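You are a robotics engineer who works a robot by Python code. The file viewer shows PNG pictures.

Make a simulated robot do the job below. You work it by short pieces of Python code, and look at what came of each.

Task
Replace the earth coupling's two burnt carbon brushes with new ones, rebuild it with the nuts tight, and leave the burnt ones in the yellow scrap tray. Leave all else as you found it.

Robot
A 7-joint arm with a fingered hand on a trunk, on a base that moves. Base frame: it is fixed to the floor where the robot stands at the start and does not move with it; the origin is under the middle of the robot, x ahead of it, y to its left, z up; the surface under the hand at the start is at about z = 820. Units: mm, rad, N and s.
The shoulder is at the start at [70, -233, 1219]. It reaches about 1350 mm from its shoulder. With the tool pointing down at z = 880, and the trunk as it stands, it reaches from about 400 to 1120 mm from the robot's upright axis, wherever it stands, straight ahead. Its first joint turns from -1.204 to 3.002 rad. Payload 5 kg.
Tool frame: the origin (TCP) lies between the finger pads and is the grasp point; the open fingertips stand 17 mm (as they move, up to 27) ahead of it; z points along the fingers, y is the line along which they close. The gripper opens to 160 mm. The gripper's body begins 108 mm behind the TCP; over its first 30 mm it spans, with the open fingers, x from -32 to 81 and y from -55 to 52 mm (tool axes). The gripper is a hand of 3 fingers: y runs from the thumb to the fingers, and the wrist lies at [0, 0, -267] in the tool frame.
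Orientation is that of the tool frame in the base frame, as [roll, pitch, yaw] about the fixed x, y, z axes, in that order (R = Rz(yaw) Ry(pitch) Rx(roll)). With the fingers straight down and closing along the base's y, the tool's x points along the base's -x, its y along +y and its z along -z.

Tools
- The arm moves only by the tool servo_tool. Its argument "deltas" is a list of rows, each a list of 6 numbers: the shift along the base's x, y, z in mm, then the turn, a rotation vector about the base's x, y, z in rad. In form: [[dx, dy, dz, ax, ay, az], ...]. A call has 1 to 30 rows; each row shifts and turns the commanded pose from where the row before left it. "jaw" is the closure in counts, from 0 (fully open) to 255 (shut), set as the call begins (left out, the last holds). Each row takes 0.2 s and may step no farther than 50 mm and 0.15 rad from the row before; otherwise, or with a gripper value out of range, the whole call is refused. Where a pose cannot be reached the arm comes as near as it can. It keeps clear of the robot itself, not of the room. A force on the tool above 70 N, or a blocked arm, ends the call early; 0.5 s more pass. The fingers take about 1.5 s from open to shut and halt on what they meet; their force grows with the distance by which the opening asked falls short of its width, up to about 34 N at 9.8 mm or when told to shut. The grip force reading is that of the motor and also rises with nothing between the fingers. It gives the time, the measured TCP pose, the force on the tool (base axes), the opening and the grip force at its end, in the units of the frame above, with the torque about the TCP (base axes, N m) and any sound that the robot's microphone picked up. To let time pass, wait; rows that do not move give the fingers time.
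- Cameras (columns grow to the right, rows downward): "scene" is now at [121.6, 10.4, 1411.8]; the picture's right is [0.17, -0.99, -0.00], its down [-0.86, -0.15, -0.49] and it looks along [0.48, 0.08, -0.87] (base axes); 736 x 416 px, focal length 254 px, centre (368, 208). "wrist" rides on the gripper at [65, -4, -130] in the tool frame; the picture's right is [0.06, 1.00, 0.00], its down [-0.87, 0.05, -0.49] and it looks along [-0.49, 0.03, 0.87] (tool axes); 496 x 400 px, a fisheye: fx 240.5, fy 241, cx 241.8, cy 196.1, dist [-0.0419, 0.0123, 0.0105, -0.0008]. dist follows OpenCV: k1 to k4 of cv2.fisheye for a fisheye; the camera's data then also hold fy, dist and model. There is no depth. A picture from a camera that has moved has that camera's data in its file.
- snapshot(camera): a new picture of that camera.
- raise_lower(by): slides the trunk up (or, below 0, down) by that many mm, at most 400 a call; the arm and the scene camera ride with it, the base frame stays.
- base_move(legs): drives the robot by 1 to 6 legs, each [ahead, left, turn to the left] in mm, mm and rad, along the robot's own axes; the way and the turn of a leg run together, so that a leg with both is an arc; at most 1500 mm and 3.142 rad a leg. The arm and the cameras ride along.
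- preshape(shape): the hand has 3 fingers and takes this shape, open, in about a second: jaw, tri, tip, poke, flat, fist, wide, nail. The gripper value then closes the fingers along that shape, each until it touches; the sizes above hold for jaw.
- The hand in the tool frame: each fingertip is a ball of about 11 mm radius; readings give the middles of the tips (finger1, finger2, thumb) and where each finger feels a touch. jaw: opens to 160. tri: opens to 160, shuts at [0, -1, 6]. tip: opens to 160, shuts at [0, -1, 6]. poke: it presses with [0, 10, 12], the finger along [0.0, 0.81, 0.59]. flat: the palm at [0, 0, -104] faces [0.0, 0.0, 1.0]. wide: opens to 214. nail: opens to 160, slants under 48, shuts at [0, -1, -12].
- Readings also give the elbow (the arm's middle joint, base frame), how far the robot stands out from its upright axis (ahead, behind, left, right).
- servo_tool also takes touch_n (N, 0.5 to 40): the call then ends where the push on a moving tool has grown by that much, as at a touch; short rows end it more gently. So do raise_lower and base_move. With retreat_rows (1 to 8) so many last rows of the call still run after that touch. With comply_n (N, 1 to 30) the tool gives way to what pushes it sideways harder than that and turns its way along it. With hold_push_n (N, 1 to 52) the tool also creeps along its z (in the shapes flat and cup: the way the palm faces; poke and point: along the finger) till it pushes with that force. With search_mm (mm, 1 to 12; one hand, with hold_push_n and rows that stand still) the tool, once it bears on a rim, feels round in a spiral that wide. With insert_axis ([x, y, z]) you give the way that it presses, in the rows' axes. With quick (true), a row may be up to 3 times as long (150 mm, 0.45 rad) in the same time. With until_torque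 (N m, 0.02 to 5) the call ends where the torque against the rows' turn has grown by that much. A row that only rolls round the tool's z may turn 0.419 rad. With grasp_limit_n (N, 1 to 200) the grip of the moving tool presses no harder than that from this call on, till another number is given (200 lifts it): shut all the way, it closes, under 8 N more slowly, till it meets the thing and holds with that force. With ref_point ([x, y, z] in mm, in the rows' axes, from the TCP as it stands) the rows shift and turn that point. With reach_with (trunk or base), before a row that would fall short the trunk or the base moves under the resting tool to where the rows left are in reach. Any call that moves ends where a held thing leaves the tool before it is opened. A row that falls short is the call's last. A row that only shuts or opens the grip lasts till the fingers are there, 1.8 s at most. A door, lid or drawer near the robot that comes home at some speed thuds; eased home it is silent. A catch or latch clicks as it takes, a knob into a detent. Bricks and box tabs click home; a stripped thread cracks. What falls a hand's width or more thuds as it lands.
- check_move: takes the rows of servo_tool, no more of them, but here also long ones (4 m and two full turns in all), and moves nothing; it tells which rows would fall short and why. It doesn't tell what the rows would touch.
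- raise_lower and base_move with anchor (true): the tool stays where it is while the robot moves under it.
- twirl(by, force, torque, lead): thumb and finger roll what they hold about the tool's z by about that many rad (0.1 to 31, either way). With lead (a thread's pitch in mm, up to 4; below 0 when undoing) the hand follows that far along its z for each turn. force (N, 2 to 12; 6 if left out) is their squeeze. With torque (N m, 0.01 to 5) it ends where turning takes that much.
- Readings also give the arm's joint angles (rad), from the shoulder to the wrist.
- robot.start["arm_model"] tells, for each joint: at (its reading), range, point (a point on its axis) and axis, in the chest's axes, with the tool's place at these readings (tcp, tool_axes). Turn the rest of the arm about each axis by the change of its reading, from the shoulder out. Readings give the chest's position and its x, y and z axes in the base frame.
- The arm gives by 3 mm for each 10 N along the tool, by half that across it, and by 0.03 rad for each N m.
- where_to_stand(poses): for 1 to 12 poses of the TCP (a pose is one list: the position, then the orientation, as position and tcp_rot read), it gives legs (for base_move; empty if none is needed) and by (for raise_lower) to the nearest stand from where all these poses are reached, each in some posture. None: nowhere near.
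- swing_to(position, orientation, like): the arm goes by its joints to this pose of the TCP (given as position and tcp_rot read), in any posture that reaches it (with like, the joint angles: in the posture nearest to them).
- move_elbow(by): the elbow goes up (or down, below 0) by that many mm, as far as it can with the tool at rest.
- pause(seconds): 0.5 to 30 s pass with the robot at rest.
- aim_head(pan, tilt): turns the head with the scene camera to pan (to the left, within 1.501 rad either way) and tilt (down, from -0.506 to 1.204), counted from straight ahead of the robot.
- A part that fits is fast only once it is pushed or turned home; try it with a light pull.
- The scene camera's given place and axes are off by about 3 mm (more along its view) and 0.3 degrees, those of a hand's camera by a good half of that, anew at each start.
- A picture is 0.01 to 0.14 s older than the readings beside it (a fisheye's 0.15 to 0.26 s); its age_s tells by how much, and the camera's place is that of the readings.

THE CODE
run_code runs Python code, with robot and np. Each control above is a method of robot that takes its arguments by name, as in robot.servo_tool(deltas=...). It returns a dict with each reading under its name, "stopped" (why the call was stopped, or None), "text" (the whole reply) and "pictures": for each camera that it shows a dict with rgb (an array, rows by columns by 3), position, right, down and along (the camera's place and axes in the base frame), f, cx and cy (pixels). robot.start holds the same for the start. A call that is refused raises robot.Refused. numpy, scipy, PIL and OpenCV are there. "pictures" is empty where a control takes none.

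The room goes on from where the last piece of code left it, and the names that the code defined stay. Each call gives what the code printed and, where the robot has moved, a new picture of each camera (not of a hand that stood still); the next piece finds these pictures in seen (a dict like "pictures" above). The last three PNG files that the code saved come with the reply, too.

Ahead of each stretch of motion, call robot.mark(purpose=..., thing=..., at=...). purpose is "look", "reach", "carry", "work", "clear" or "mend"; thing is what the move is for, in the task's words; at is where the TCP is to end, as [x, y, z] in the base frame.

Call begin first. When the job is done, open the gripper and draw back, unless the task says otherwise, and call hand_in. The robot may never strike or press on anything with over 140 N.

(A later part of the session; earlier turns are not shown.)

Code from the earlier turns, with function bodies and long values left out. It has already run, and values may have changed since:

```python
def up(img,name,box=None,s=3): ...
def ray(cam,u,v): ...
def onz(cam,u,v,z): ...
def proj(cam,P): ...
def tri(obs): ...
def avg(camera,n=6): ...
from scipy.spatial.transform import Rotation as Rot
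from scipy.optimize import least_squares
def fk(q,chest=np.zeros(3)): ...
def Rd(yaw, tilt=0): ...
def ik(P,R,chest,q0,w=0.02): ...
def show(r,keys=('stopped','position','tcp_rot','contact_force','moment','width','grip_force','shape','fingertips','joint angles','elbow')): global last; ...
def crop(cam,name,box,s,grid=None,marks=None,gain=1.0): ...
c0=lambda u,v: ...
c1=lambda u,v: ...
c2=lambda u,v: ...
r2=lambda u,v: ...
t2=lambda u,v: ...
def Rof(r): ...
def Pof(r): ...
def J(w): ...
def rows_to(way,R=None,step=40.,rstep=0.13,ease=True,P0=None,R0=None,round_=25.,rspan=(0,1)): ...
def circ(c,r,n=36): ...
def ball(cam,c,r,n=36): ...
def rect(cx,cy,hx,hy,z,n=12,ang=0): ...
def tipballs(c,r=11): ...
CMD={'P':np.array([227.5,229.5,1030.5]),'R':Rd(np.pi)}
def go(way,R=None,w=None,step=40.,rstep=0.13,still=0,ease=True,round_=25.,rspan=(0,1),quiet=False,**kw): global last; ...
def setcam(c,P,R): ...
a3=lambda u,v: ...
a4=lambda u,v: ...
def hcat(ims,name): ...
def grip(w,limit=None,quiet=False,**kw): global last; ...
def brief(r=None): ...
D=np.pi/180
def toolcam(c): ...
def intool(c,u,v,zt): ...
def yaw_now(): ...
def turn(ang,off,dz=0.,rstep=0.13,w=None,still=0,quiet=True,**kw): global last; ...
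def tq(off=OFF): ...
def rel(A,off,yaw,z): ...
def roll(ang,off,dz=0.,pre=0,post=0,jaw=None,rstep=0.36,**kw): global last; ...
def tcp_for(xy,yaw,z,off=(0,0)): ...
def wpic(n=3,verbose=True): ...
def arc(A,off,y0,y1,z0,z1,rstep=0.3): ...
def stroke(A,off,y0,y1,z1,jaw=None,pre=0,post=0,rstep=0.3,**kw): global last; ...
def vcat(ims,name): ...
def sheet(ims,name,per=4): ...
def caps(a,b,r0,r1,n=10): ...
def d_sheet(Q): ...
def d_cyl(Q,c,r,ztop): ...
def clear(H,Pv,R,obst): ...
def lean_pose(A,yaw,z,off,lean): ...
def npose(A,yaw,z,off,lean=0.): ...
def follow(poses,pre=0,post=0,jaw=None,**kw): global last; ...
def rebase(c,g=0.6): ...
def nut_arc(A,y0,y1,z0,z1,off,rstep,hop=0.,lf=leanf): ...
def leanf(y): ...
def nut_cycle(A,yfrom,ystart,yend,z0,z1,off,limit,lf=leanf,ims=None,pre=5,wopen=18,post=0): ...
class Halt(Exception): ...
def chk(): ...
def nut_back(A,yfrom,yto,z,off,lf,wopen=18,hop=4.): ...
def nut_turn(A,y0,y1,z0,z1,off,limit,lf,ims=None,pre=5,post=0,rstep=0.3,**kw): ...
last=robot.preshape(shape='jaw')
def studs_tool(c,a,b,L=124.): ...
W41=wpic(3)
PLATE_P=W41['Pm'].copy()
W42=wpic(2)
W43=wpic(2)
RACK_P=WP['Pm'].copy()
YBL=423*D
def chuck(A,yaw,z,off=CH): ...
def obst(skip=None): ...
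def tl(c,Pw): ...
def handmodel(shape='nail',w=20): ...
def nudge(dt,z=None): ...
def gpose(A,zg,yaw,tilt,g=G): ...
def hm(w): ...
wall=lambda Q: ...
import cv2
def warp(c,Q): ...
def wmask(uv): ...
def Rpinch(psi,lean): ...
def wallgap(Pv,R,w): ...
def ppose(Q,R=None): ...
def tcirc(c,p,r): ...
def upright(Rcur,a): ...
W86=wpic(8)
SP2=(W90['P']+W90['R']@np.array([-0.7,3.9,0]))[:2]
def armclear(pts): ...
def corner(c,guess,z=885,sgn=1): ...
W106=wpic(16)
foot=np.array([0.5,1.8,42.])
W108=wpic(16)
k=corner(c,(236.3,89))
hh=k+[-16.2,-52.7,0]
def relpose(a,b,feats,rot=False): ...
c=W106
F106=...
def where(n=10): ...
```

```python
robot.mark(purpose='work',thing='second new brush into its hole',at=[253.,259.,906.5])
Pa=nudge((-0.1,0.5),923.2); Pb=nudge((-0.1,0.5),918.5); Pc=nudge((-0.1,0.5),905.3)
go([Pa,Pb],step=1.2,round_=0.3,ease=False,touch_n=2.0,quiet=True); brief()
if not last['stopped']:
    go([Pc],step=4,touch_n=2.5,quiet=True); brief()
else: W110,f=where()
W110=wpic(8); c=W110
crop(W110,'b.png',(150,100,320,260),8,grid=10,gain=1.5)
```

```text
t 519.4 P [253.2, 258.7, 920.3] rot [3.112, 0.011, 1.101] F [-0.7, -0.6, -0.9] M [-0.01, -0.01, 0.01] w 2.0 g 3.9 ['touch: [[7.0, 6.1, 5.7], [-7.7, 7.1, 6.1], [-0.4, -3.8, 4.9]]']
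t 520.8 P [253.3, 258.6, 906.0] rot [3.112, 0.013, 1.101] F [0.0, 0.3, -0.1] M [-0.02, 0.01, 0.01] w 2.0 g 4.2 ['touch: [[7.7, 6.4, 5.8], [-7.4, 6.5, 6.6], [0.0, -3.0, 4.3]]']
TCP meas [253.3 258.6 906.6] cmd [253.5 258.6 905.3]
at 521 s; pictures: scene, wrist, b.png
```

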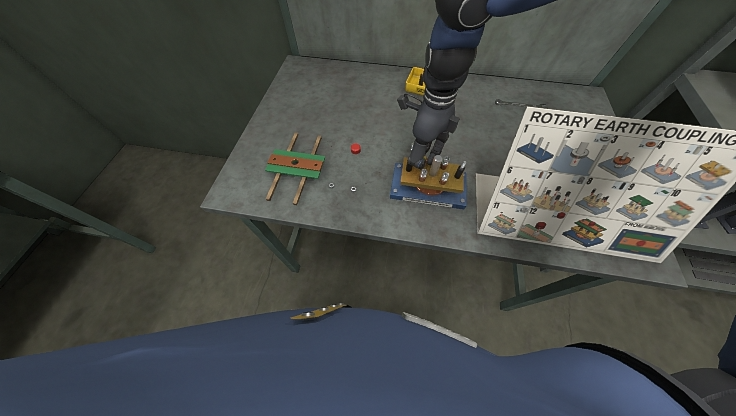

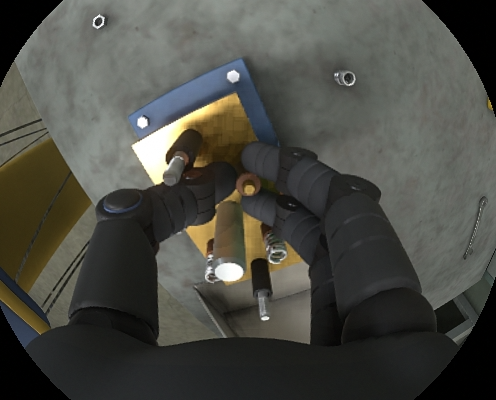

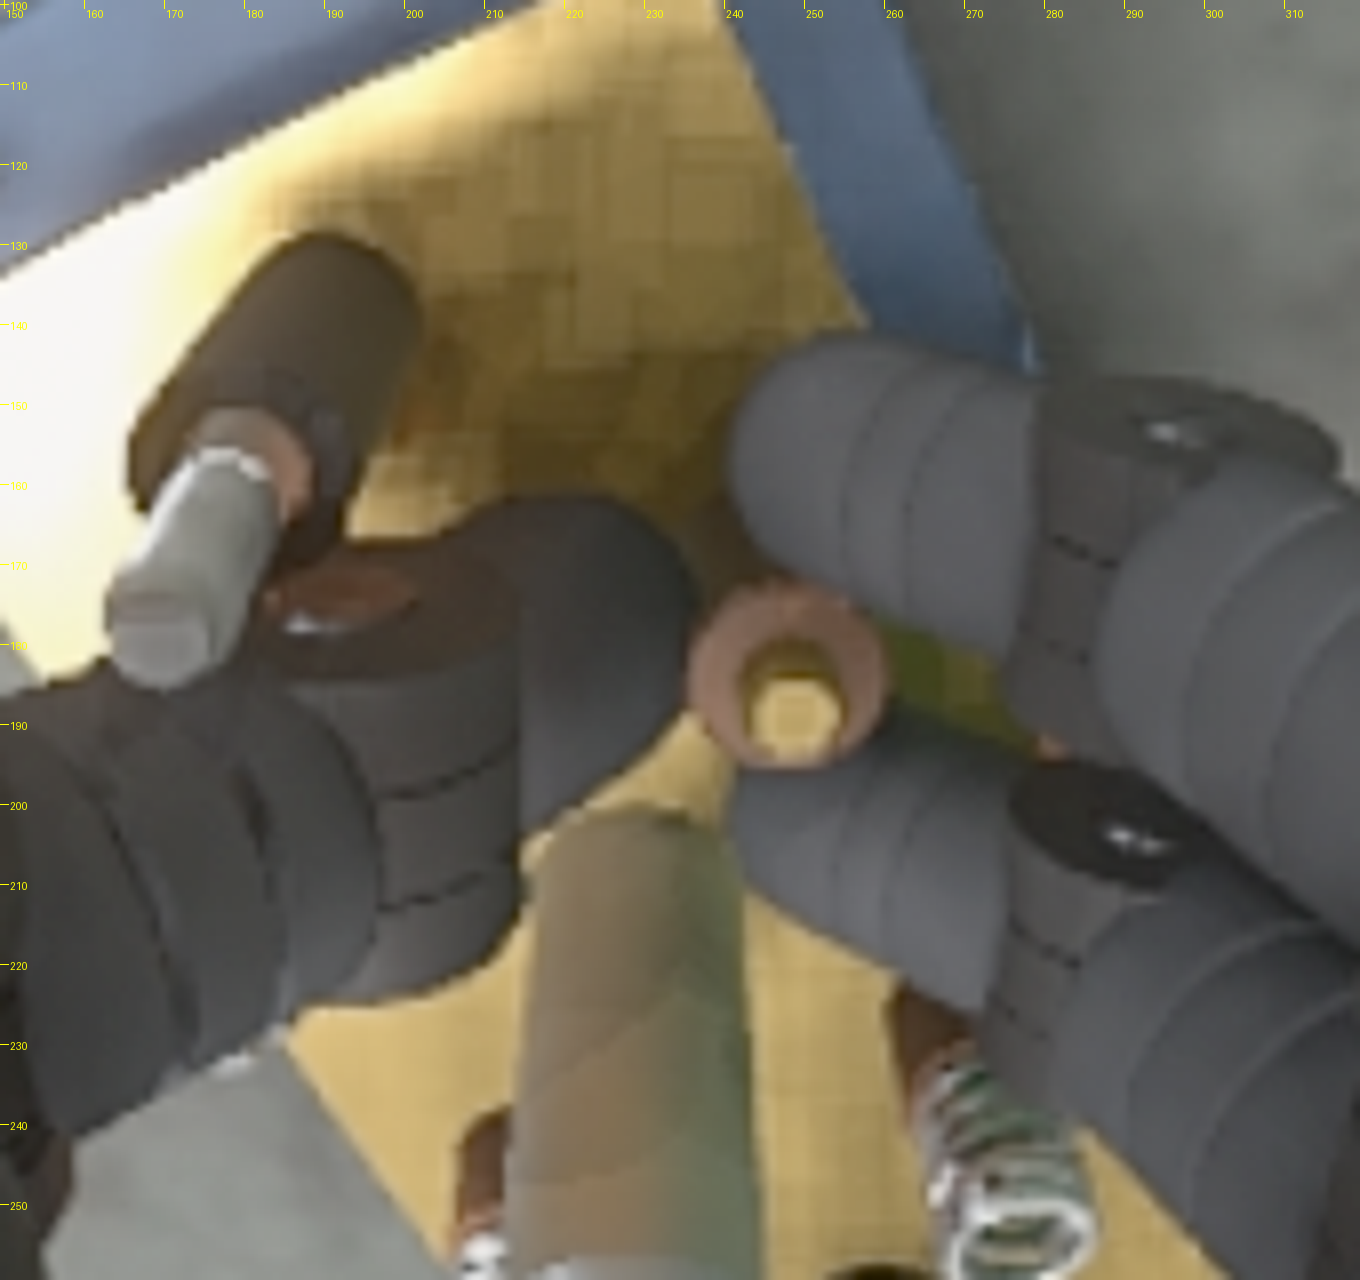

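```python
robot.mark(purpose='clear',thing='second new brush',at=[253.,258.,960.])
grip(14,quiet=True); brief()
W111=wpic(8); c=W111
BLH=corner(c,(236,93))+[-16.2,-52.7,0]; print(BLH)
crop(W111,'b.png',(150,120,320,250),9,grid=10,gain=1.7,marks=[circ(np.r_[BLH[:2],z],7.8) for z in (885,899)])
Pa=nudge((-0.6,0),925.)
go([Pa,[Pa[0],Pa[1],950]],step=12,quiet=True,touch_n=4); chk()
Ps,Rs=gpose(SP2,840.8,YBL,0,np.array([-0.3,4.3,0])); print(Ps)
robot.mark(purpose='reach',thing='spring for the second new brush',at=[float(x) for x in Ps])
go([[Pa[0],Pa[1],975],[Ps[0]-2,Ps[1]-1.5,965],[Ps[0]-2,Ps[1]-1.5,864]],R=Rs,w=22,step=28,round_=18,quiet=True); brief(); chk()
W112=wpic(6); c=W112; GS=np.array([-0.3,4.3,0]); cur=c['P']+c['R']@GS; print(cur)
crop(W112,'a.png',(210,125,290,205),12,grid=5,gain=1.6,marks=[circ(np.r_[cur[:2],z],7) for z in (820.7,839)])
```

```text
t 521.6 P [253.1, 258.3, 905.8] rot [3.112, 0.011, 1.101] F [0.5, -0.1, -0.3] M [0.01, -0.02, 0.01] w 15.6 g 0.1 ['mean force: [0.07, 0.19, -0.22]']
TCP meas [253.1 258.4 906.3] cmd [253.5 258.6 905.3]
[255.981 255.048 885.   ]
[363.539 285.174 840.8  ]
t 526.1 P [361.3, 283.0, 865.8] rot [-3.135, 0.002, 1.102] F [0.4, -0.1, -0.3] M [-0.01, 0.02, 0.02] w 23.5 g 0.0 []
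TCP meas [362.3 282.3 866.1] cmd [361.5 283.7 864. ]
[366.489 278.374 866.082]
at 526 s; pictures: scene, wrist, b.png, a.png
```

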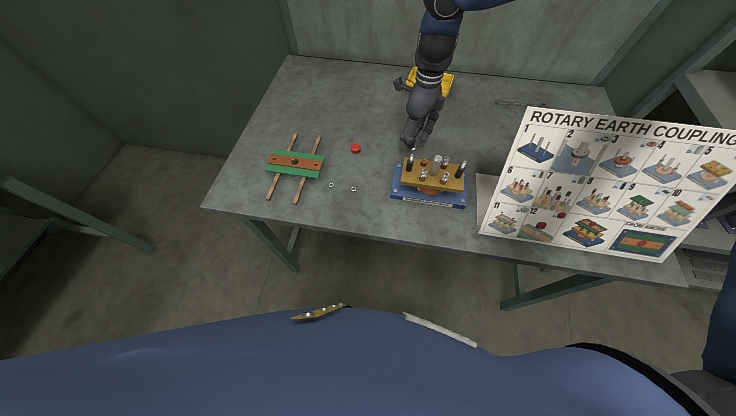

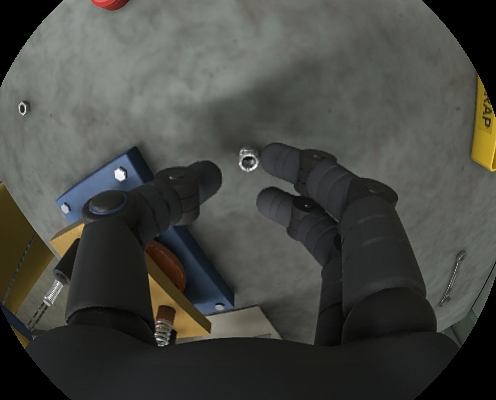

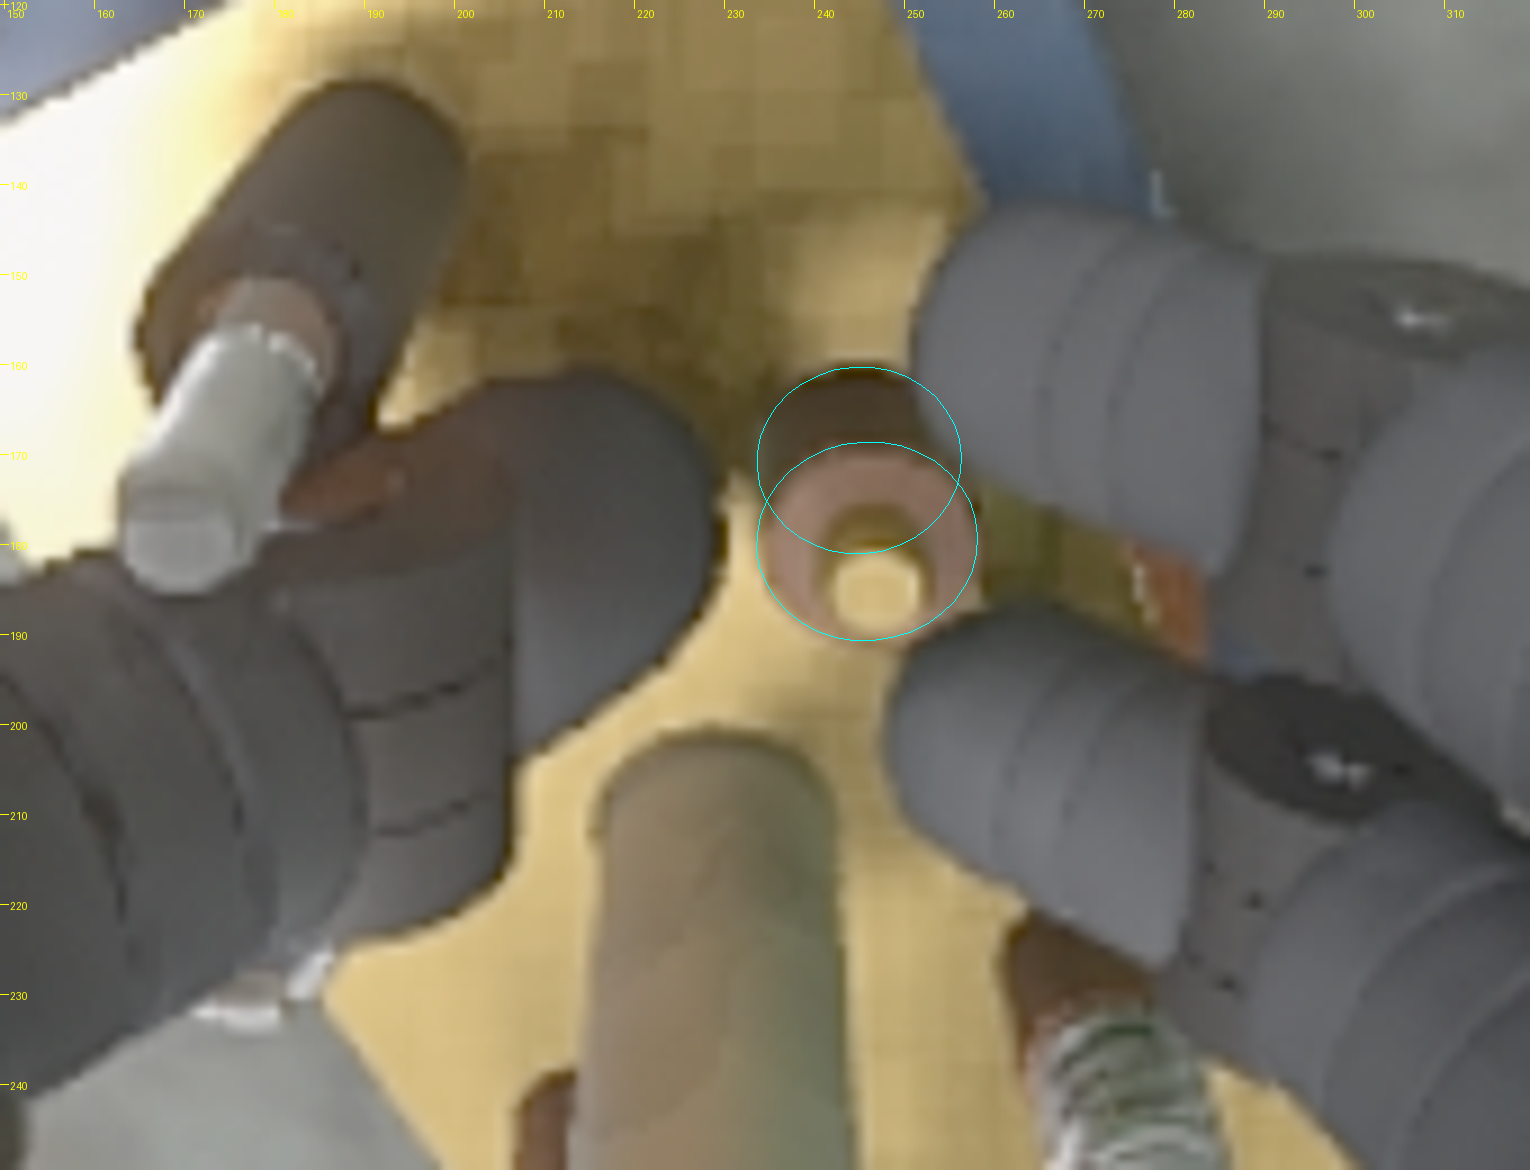

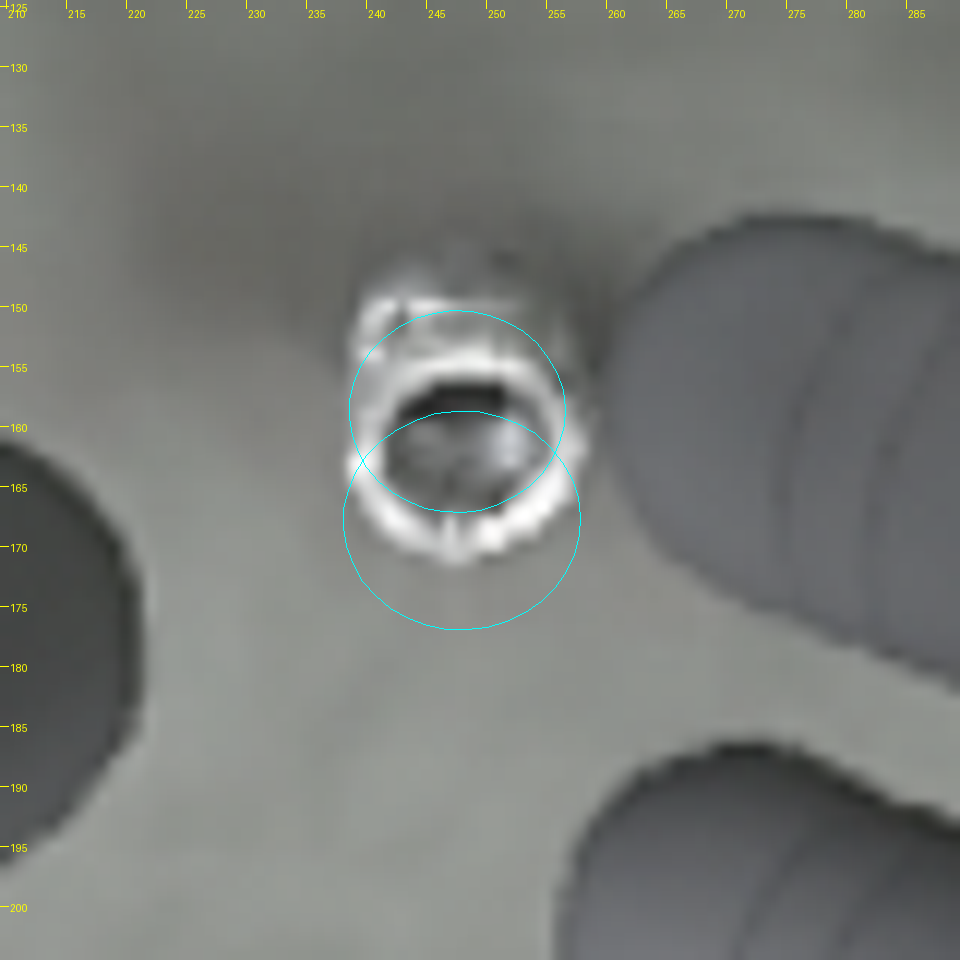

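```python
sp=onz(c,247.9,162.2,839); d=sp-cur; print(sp,d,tl(c,sp))
P0=CMD['P'].copy()
go([[P0[0]+d[0]*0.8,P0[1]+d[1]*0.8,855],[P0[0]+d[0]*0.8,P0[1]+d[1]*0.8,839.8]],step=6,round_=4,quiet=True,touch_n=3); brief(); chk()
W113=wpic(6); c=W113; cur=c['P']+c['R']@GS; print(cur)
crop(W113,'a.png',(210,140,290,220),12,grid=5,gain=1.6,marks=[circ(np.r_[cur[:2],z],7) for z in (820.7,839)])
```

```text
[368.122 282.485 839.   ] [  1.633   4.11  -27.082] [ 4.2  4.1 27.1]
t 527.8 P [363.5, 288.0, 841.9] rot [-3.135, 0.001, 1.102] F [0.1, 0.6, -0.1] M [0.03, -0.02, -0.01] w 23.5 g 0.0 []
TCP meas [363.6 287.4 841.4] cmd [362.8 287.  839.8]
[367.734 283.528 841.354]
at 528 s; pictures: scene, wrist, a.png
```

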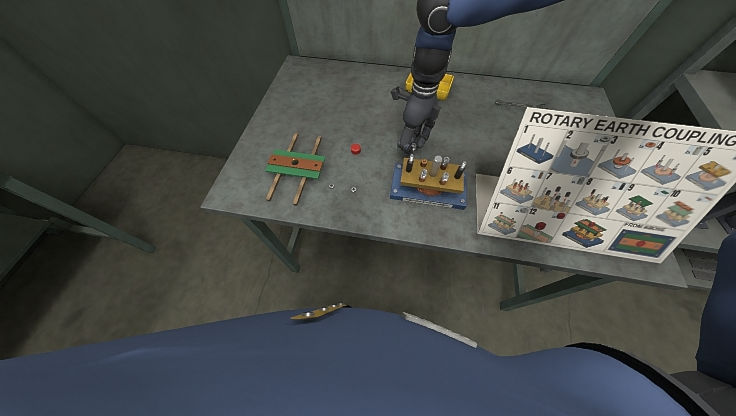

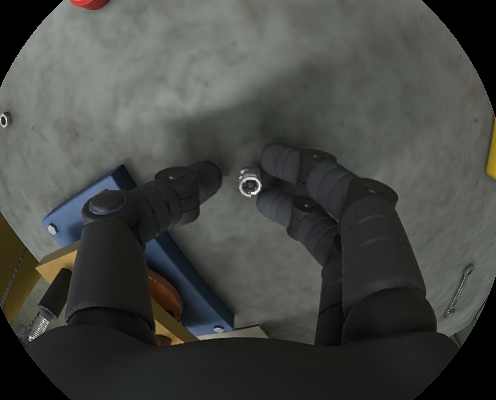

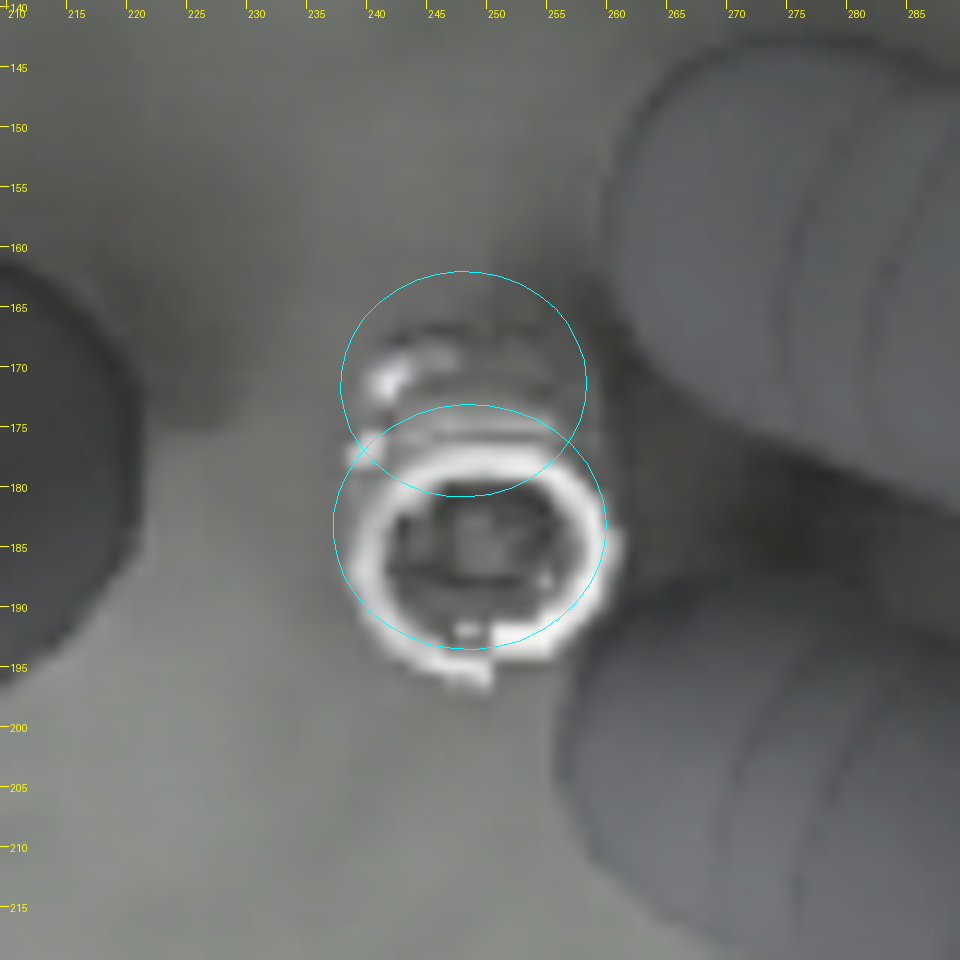

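```python
go([nudge((-2.0,0.6),839.6)],step=2.5,ease=False,quiet=True)
grip(0,limit=4,quiet=True); brief()
go([],still=2,quiet=True); brief(); print(last['fingertips'])
W114=wpic(6); c=W114; cur=c['P']+c['R']@GS
crop(W114,'a.png',(210,140,290,220),12,grid=5,gain=1.6,marks=[circ(np.r_[cur[:2],z],7) for z in (820.7,839)])
```

```text
t 529.8 P [363.8, 283.4, 840.3] rot [-3.135, 0.001, 1.102] F [-1.1, -0.8, -0.5] M [-0.01, -0.02, -0.01] w 0.5 g 4.2 ['mean force: [0.16, 0.08, 0.46]', 'touch: [[6.2, 4.5, 5.9], [-6.9, 6.3, 6.5], [-1.2, -4.3, 5.3]]']
t 530.3 P [363.8, 283.5, 840.1] rot [-3.135, 0.001, 1.102] F [0.4, 0.6, 1.8] M [-0.01, 0.02, -0.01] w 1.3 g 3.9 ['mean force: [-0.09, 0.03, 0.18]', 'touch: [[6.7, 5.8, 5.8], [-6.7, 7.7, 6.6], [-1.8, -3.1, 5.1]]']
[[14.9, 7.5, 5.8], [-15.0, 11.1, 6.2], [-0.1, -12.5, 5.5]]
TCP meas [363.6 283.3 840.2] cmd [362.5 284.9 839.6]
at 530 s; pictures: scene, wrist, a.png
```

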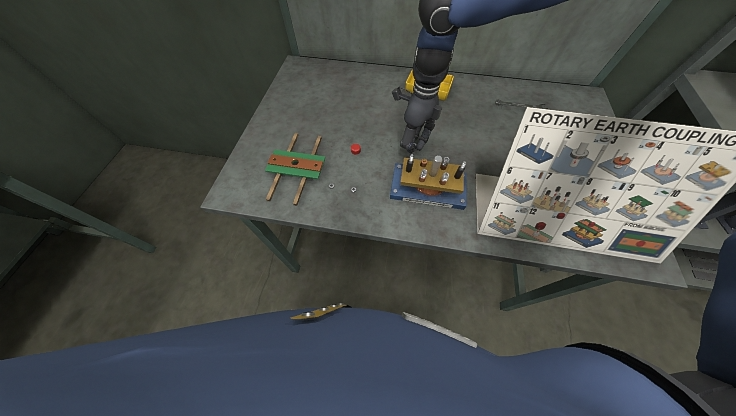

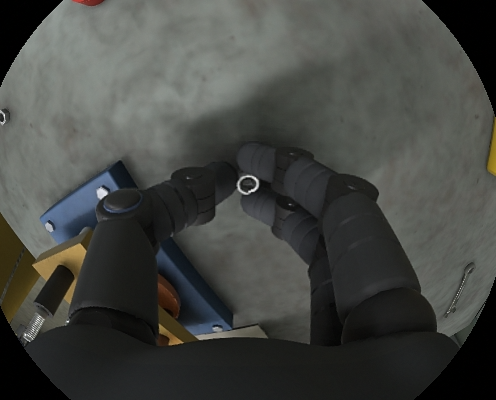

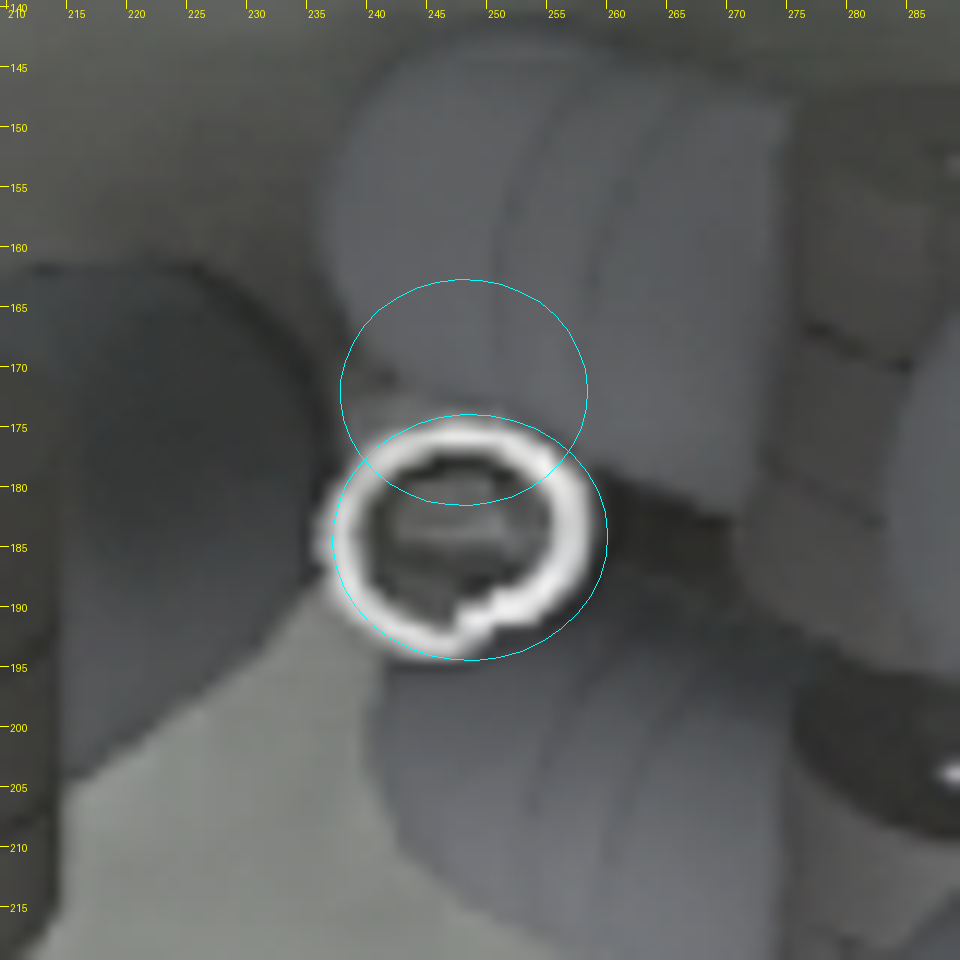

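```python
sfoot=np.array([-0.3,3.7,19.5])
Pt,Rt=gpose(BLH,899,YBL,0,sfoot); print(Pt)
robot.mark(purpose='carry',thing='spring onto the second new brush',at=[float(x) for x in Pt])
P0=CMD['P'].copy()
go([[P0[0],P0[1],930],[325,275,972],[Pt[0]-1,Pt[1]-0.5,975],[Pt[0]-1,Pt[1]-0.5,929.5]],step=28,round_=18,quiet=True); brief(); chk()
W115=wpic(10); c=W115
k=corner(c,(237,90)); hh=k+[-16.2,-52.7,0]; print(k,tl(c,hh))
crop(c,'a.png',(220,135,275,205),18,grid=5,gain=1.7,marks=[tcirc(c,sfoot,7),circ(hh,8),circ(hh+[0,0,14],7.8)])
```

```text
[252.342 258.698 918.5  ]
t 533.1 P [252.1, 258.9, 929.9] rot [-3.135, 0.001, 1.102] F [1.0, 0.0, -0.5] M [-0.01, 0.02, 0.01] w 1.3 g 3.5 ['touch: [[7.1, 4.9, 6.0], [-6.7, 6.4, 7.0], [-2.2, -2.9, 4.9]]']
TCP meas [252.2 259.  930.2] cmd [251.3 258.2 929.5]
[273.006 307.62  885.   ] [-0.2  5.  45.2]
at 533 s; pictures: scene, wrist, a.png
```

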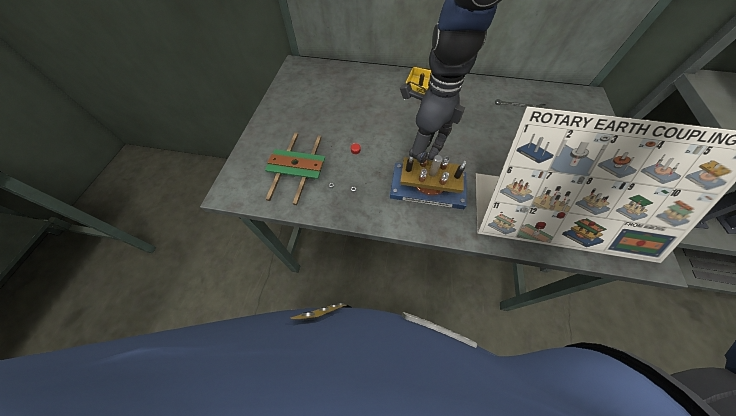

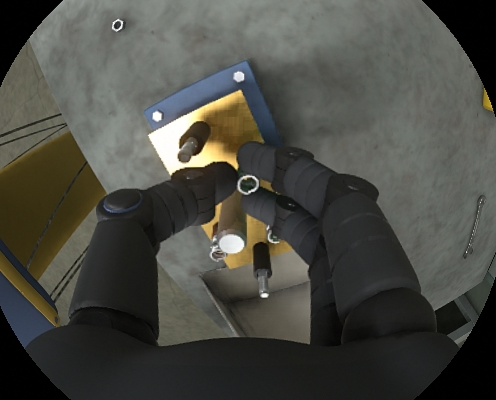

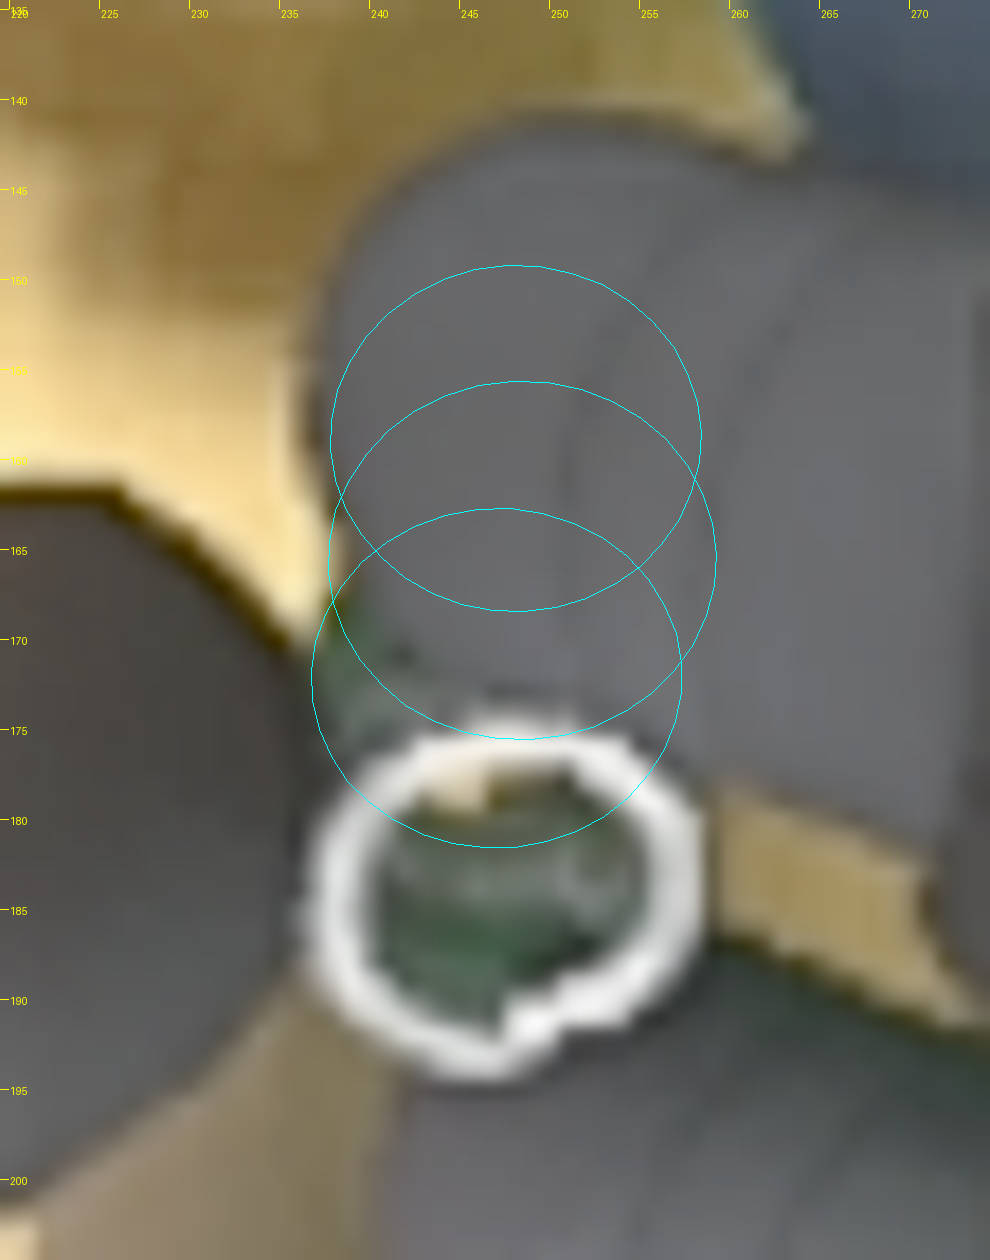

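```python
robot.mark(purpose='work',thing='spring over the pin of the second new brush',at=[253.,258.,919.])
Pb=nudge((0,1.3),916.5)
go([nudge((0,1.3),928),Pb],step=1.4,round_=0.3,ease=False,touch_n=1.4,quiet=True); brief()
W116=wpic(8); c=W116
k=corner(c,(238,92)); hh=k+[-16.2,-52.7,0]; print(k,tl(c,hh))
F86=[(236,78,835,8),(152,119,835,8),(238,93,885,7),(112,26,826,9),(229,252,946.5,13),(176,163,944,7),(196,130,885,9),(262,301,944,6),(145,140,885,7)]
print(relpose(W86,c,F86,True))
crop(c,'a.png',(220,135,275,205),18,grid=5,gain=1.7,marks=[tcirc(c,sfoot,7),circ(hh,8),circ(hh+[0,0,14],7.8)])
```

```text
t 535.8 P [253.3, 257.2, 922.4] rot [-3.135, 0.001, 1.102] F [0.5, 0.8, 0.3] M [0.0, -0.01, 0.02] w 1.5 g 4.2 ['touch: [[5.9, 4.6, 6.1], [-8.0, 6.3, 6.3], [-2.2, -3.3, 4.1]]', "stopped in row 10: the force on the tool changed by as much as was asked; the commanded pose now lies on the row's line, as far along as the tool got"]
TCP meas [252.9 256.6 921.8] cmd [253.3 257.2 922.4]
[273.382 306.578 885.   ] [ 0.8  4.1 36.8]
(array([-1.914, -2.343, -2.631,  0.003, -0.002,  0.005]), np.float64(0.24262349429140942))
at 536 s; pictures: scene, wrist, a.png
```

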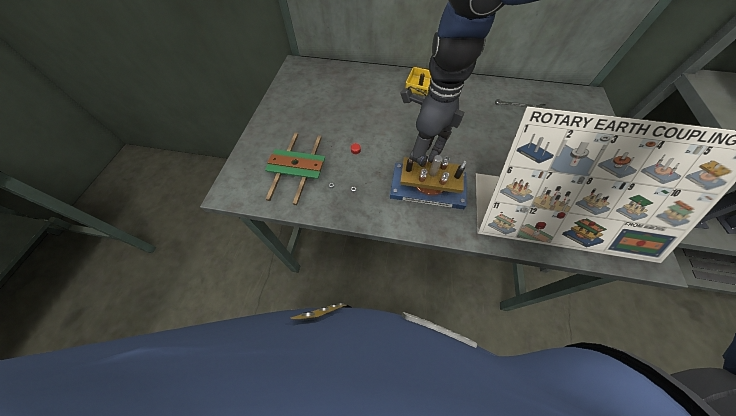

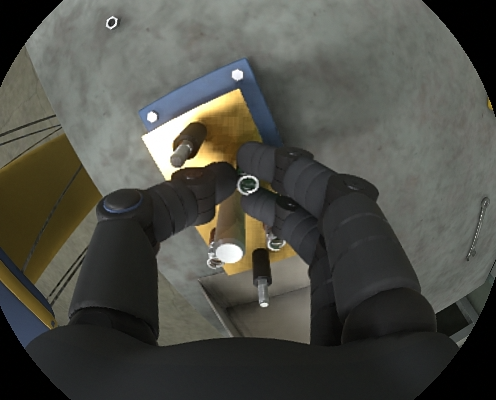

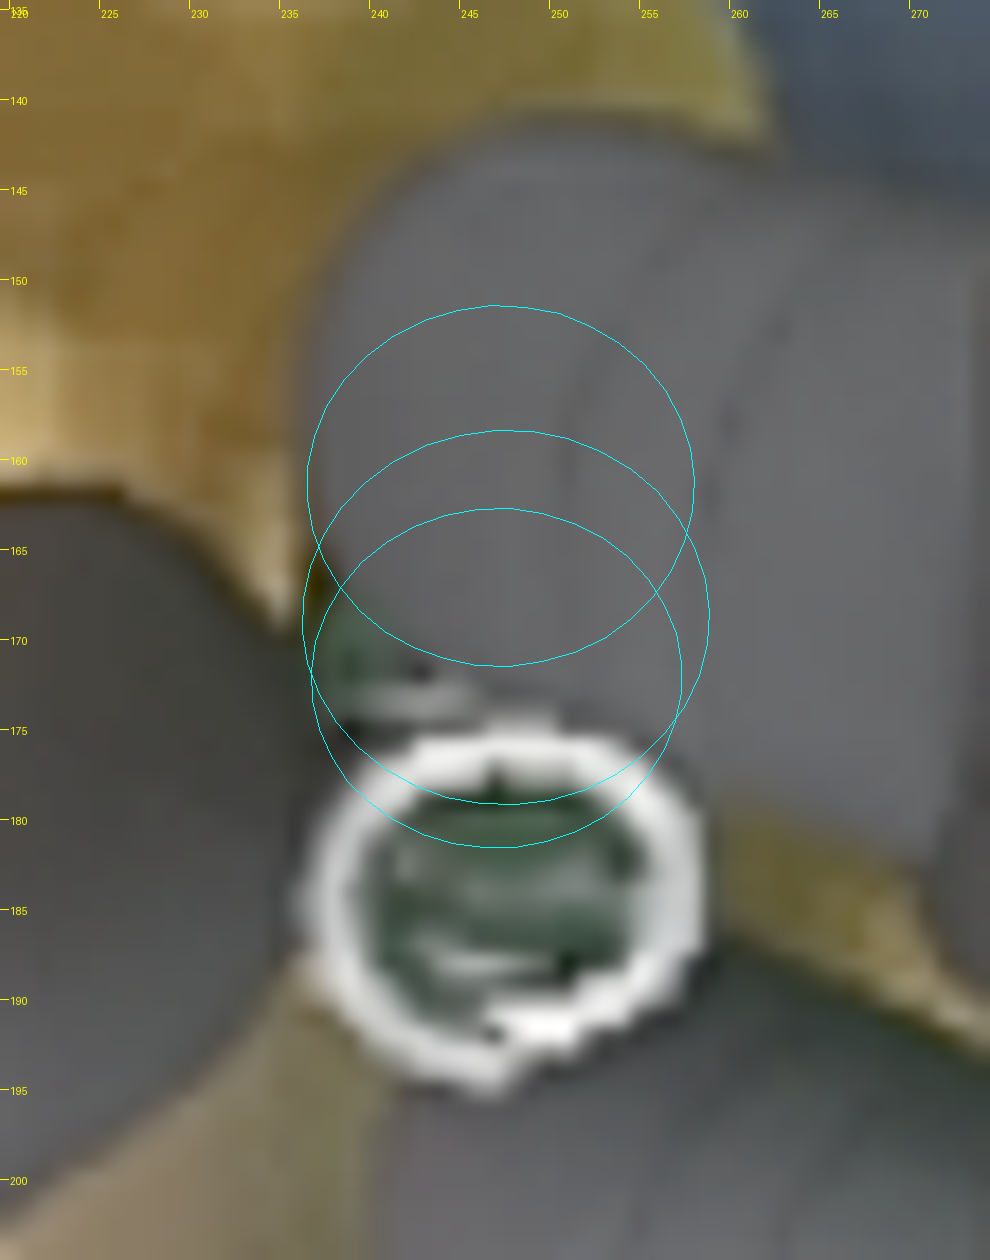

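```python
CMD['P']=np.array([Pb[0],Pb[1],919.5])
robot.mark(purpose='clear',thing='spring on the second new brush',at=[253.,258.,985.])
grip(18,quiet=True); brief()
W117=wpic(8); c=W117
hcat([crop(W,None,(220,140,300,260),11,grid=5,gain=1.5) for W in (W86,W117)],'a.png')
hcat([crop(W,None,(130,20,360,330),3,grid=20,gain=1.3) for W in (W41,W42,W43)],'b.png')
print(PLATE_P,RACK_P,[W['Pm'] for W in (W41,W42,W43)])
```

```text
t 536.8 P [253.2, 257.1, 922.1] rot [-3.135, 0.001, 1.102] F [0.9, -0.3, -0.1] M [0.01, 0.02, 0.0] w 19.9 g 0.0 ['mean force: [-0.04, 0.23, 0.74]']
TCP meas [252.8 256.5 921.5] cmd [252.5 257.6 919.5]
[232.295 228.974 929.177] [238.431 612.518 839.34 ] [array([232.295, 228.974, 929.177]), array([232.024, 228.686, 942.31 ]), array([232.478, 228.173, 964.926])]
at 537 s; pictures: scene, wrist, a.png
```

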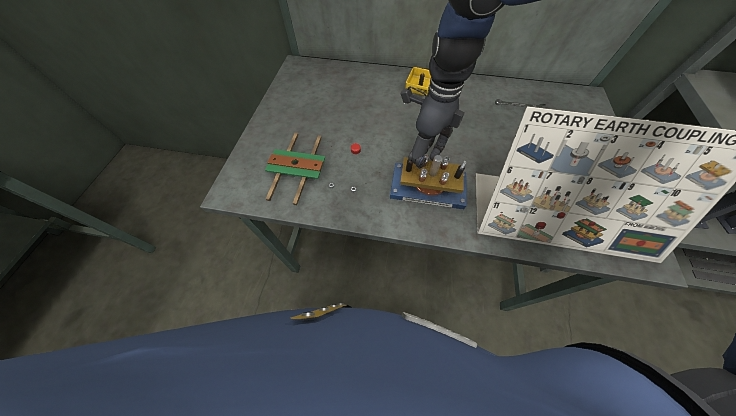

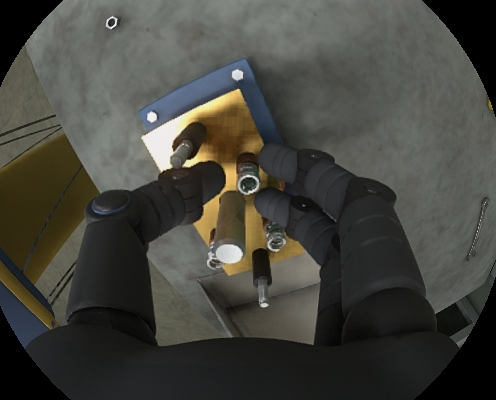

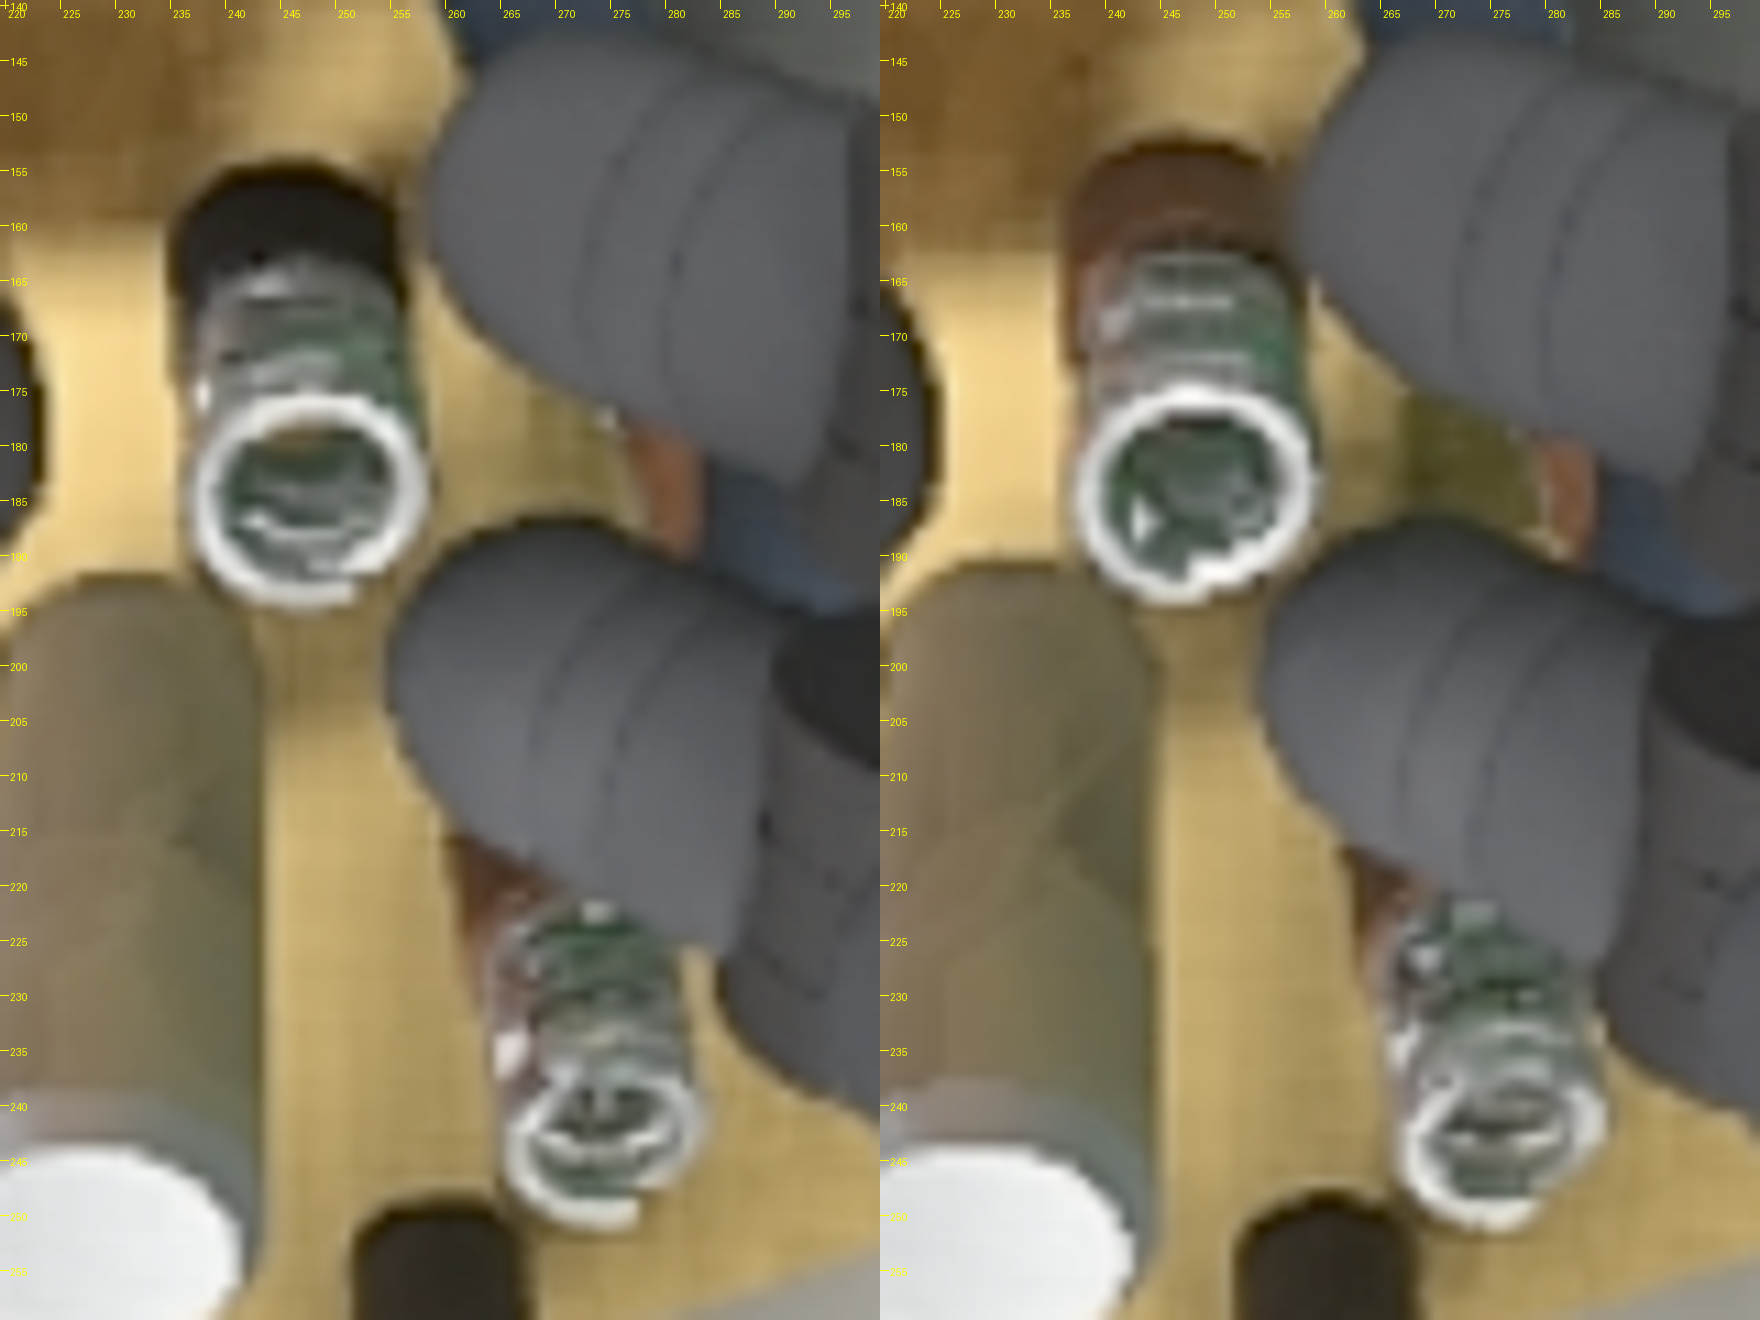

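```python
hcat([crop(W,None,(135,20,355,330),3,grid=20,gain=1.3) for W in (W41,W42,W43)],'b.png')
P0=CMD['P'].copy()
go([[P0[0],P0[1],958]],step=12,quiet=True); chk()
robot.mark(purpose='reach',thing='green plate with the copper bar',at=[float(x) for x in RACK_P])
Pa=CMD['P'].copy(); Pe=np.array([RACK_P[0]-1,RACK_P[1]-1,895.])
way=np.array([Pa,[Pa[0],Pa[1]+5,992],[250,380,985],[Pe[0],Pe[1]-20,945],Pe])
rows=rows_to(list(way[1:]),Rd(270*D),32.,0.2,True,P0=CMD['P'],R0=CMD['R'],round_=15.,rspan=(0.1,0.9))
print(len(rows),np.round(np.abs(np.array(rows)[:,3:]).max(),3),np.array(rows)[:,5].sum()/D)
Pc=Pa.copy()
for r_ in rows: Pc=Pc+r_[:3]; print(Pc.round(),round(r_[5],2),end='; ')
```

```text
19 0.193 -152.99999999999997
[253. 259. 967.] -0.0; [252. 264. 987.] -0.0; [252. 287. 991.] -0.1; [251. 311. 989.] -0.19; [251. 335. 988.] -0.19; [250. 359. 986.] -0.19; [250. 383. 984.] -0.19; [248. 406. 980.] -0.19; [247. 430. 976.] -0.19; [246. 453. 971.] -0.19; [244. 477. 967.] -0.19; [243. 500. 962.] -0.19; [241. 523. 958.] -0.19; [240. 547. 953.] -0.19; [239. 570. 949.] -0.19; [238. 592. 940.] -0.19; [237. 602. 918.] -0.06; [237. 609. 902.] -0.0; [237. 612. 895.] -0.0;
at 538 s; pictures: scene, wrist, b.png
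```

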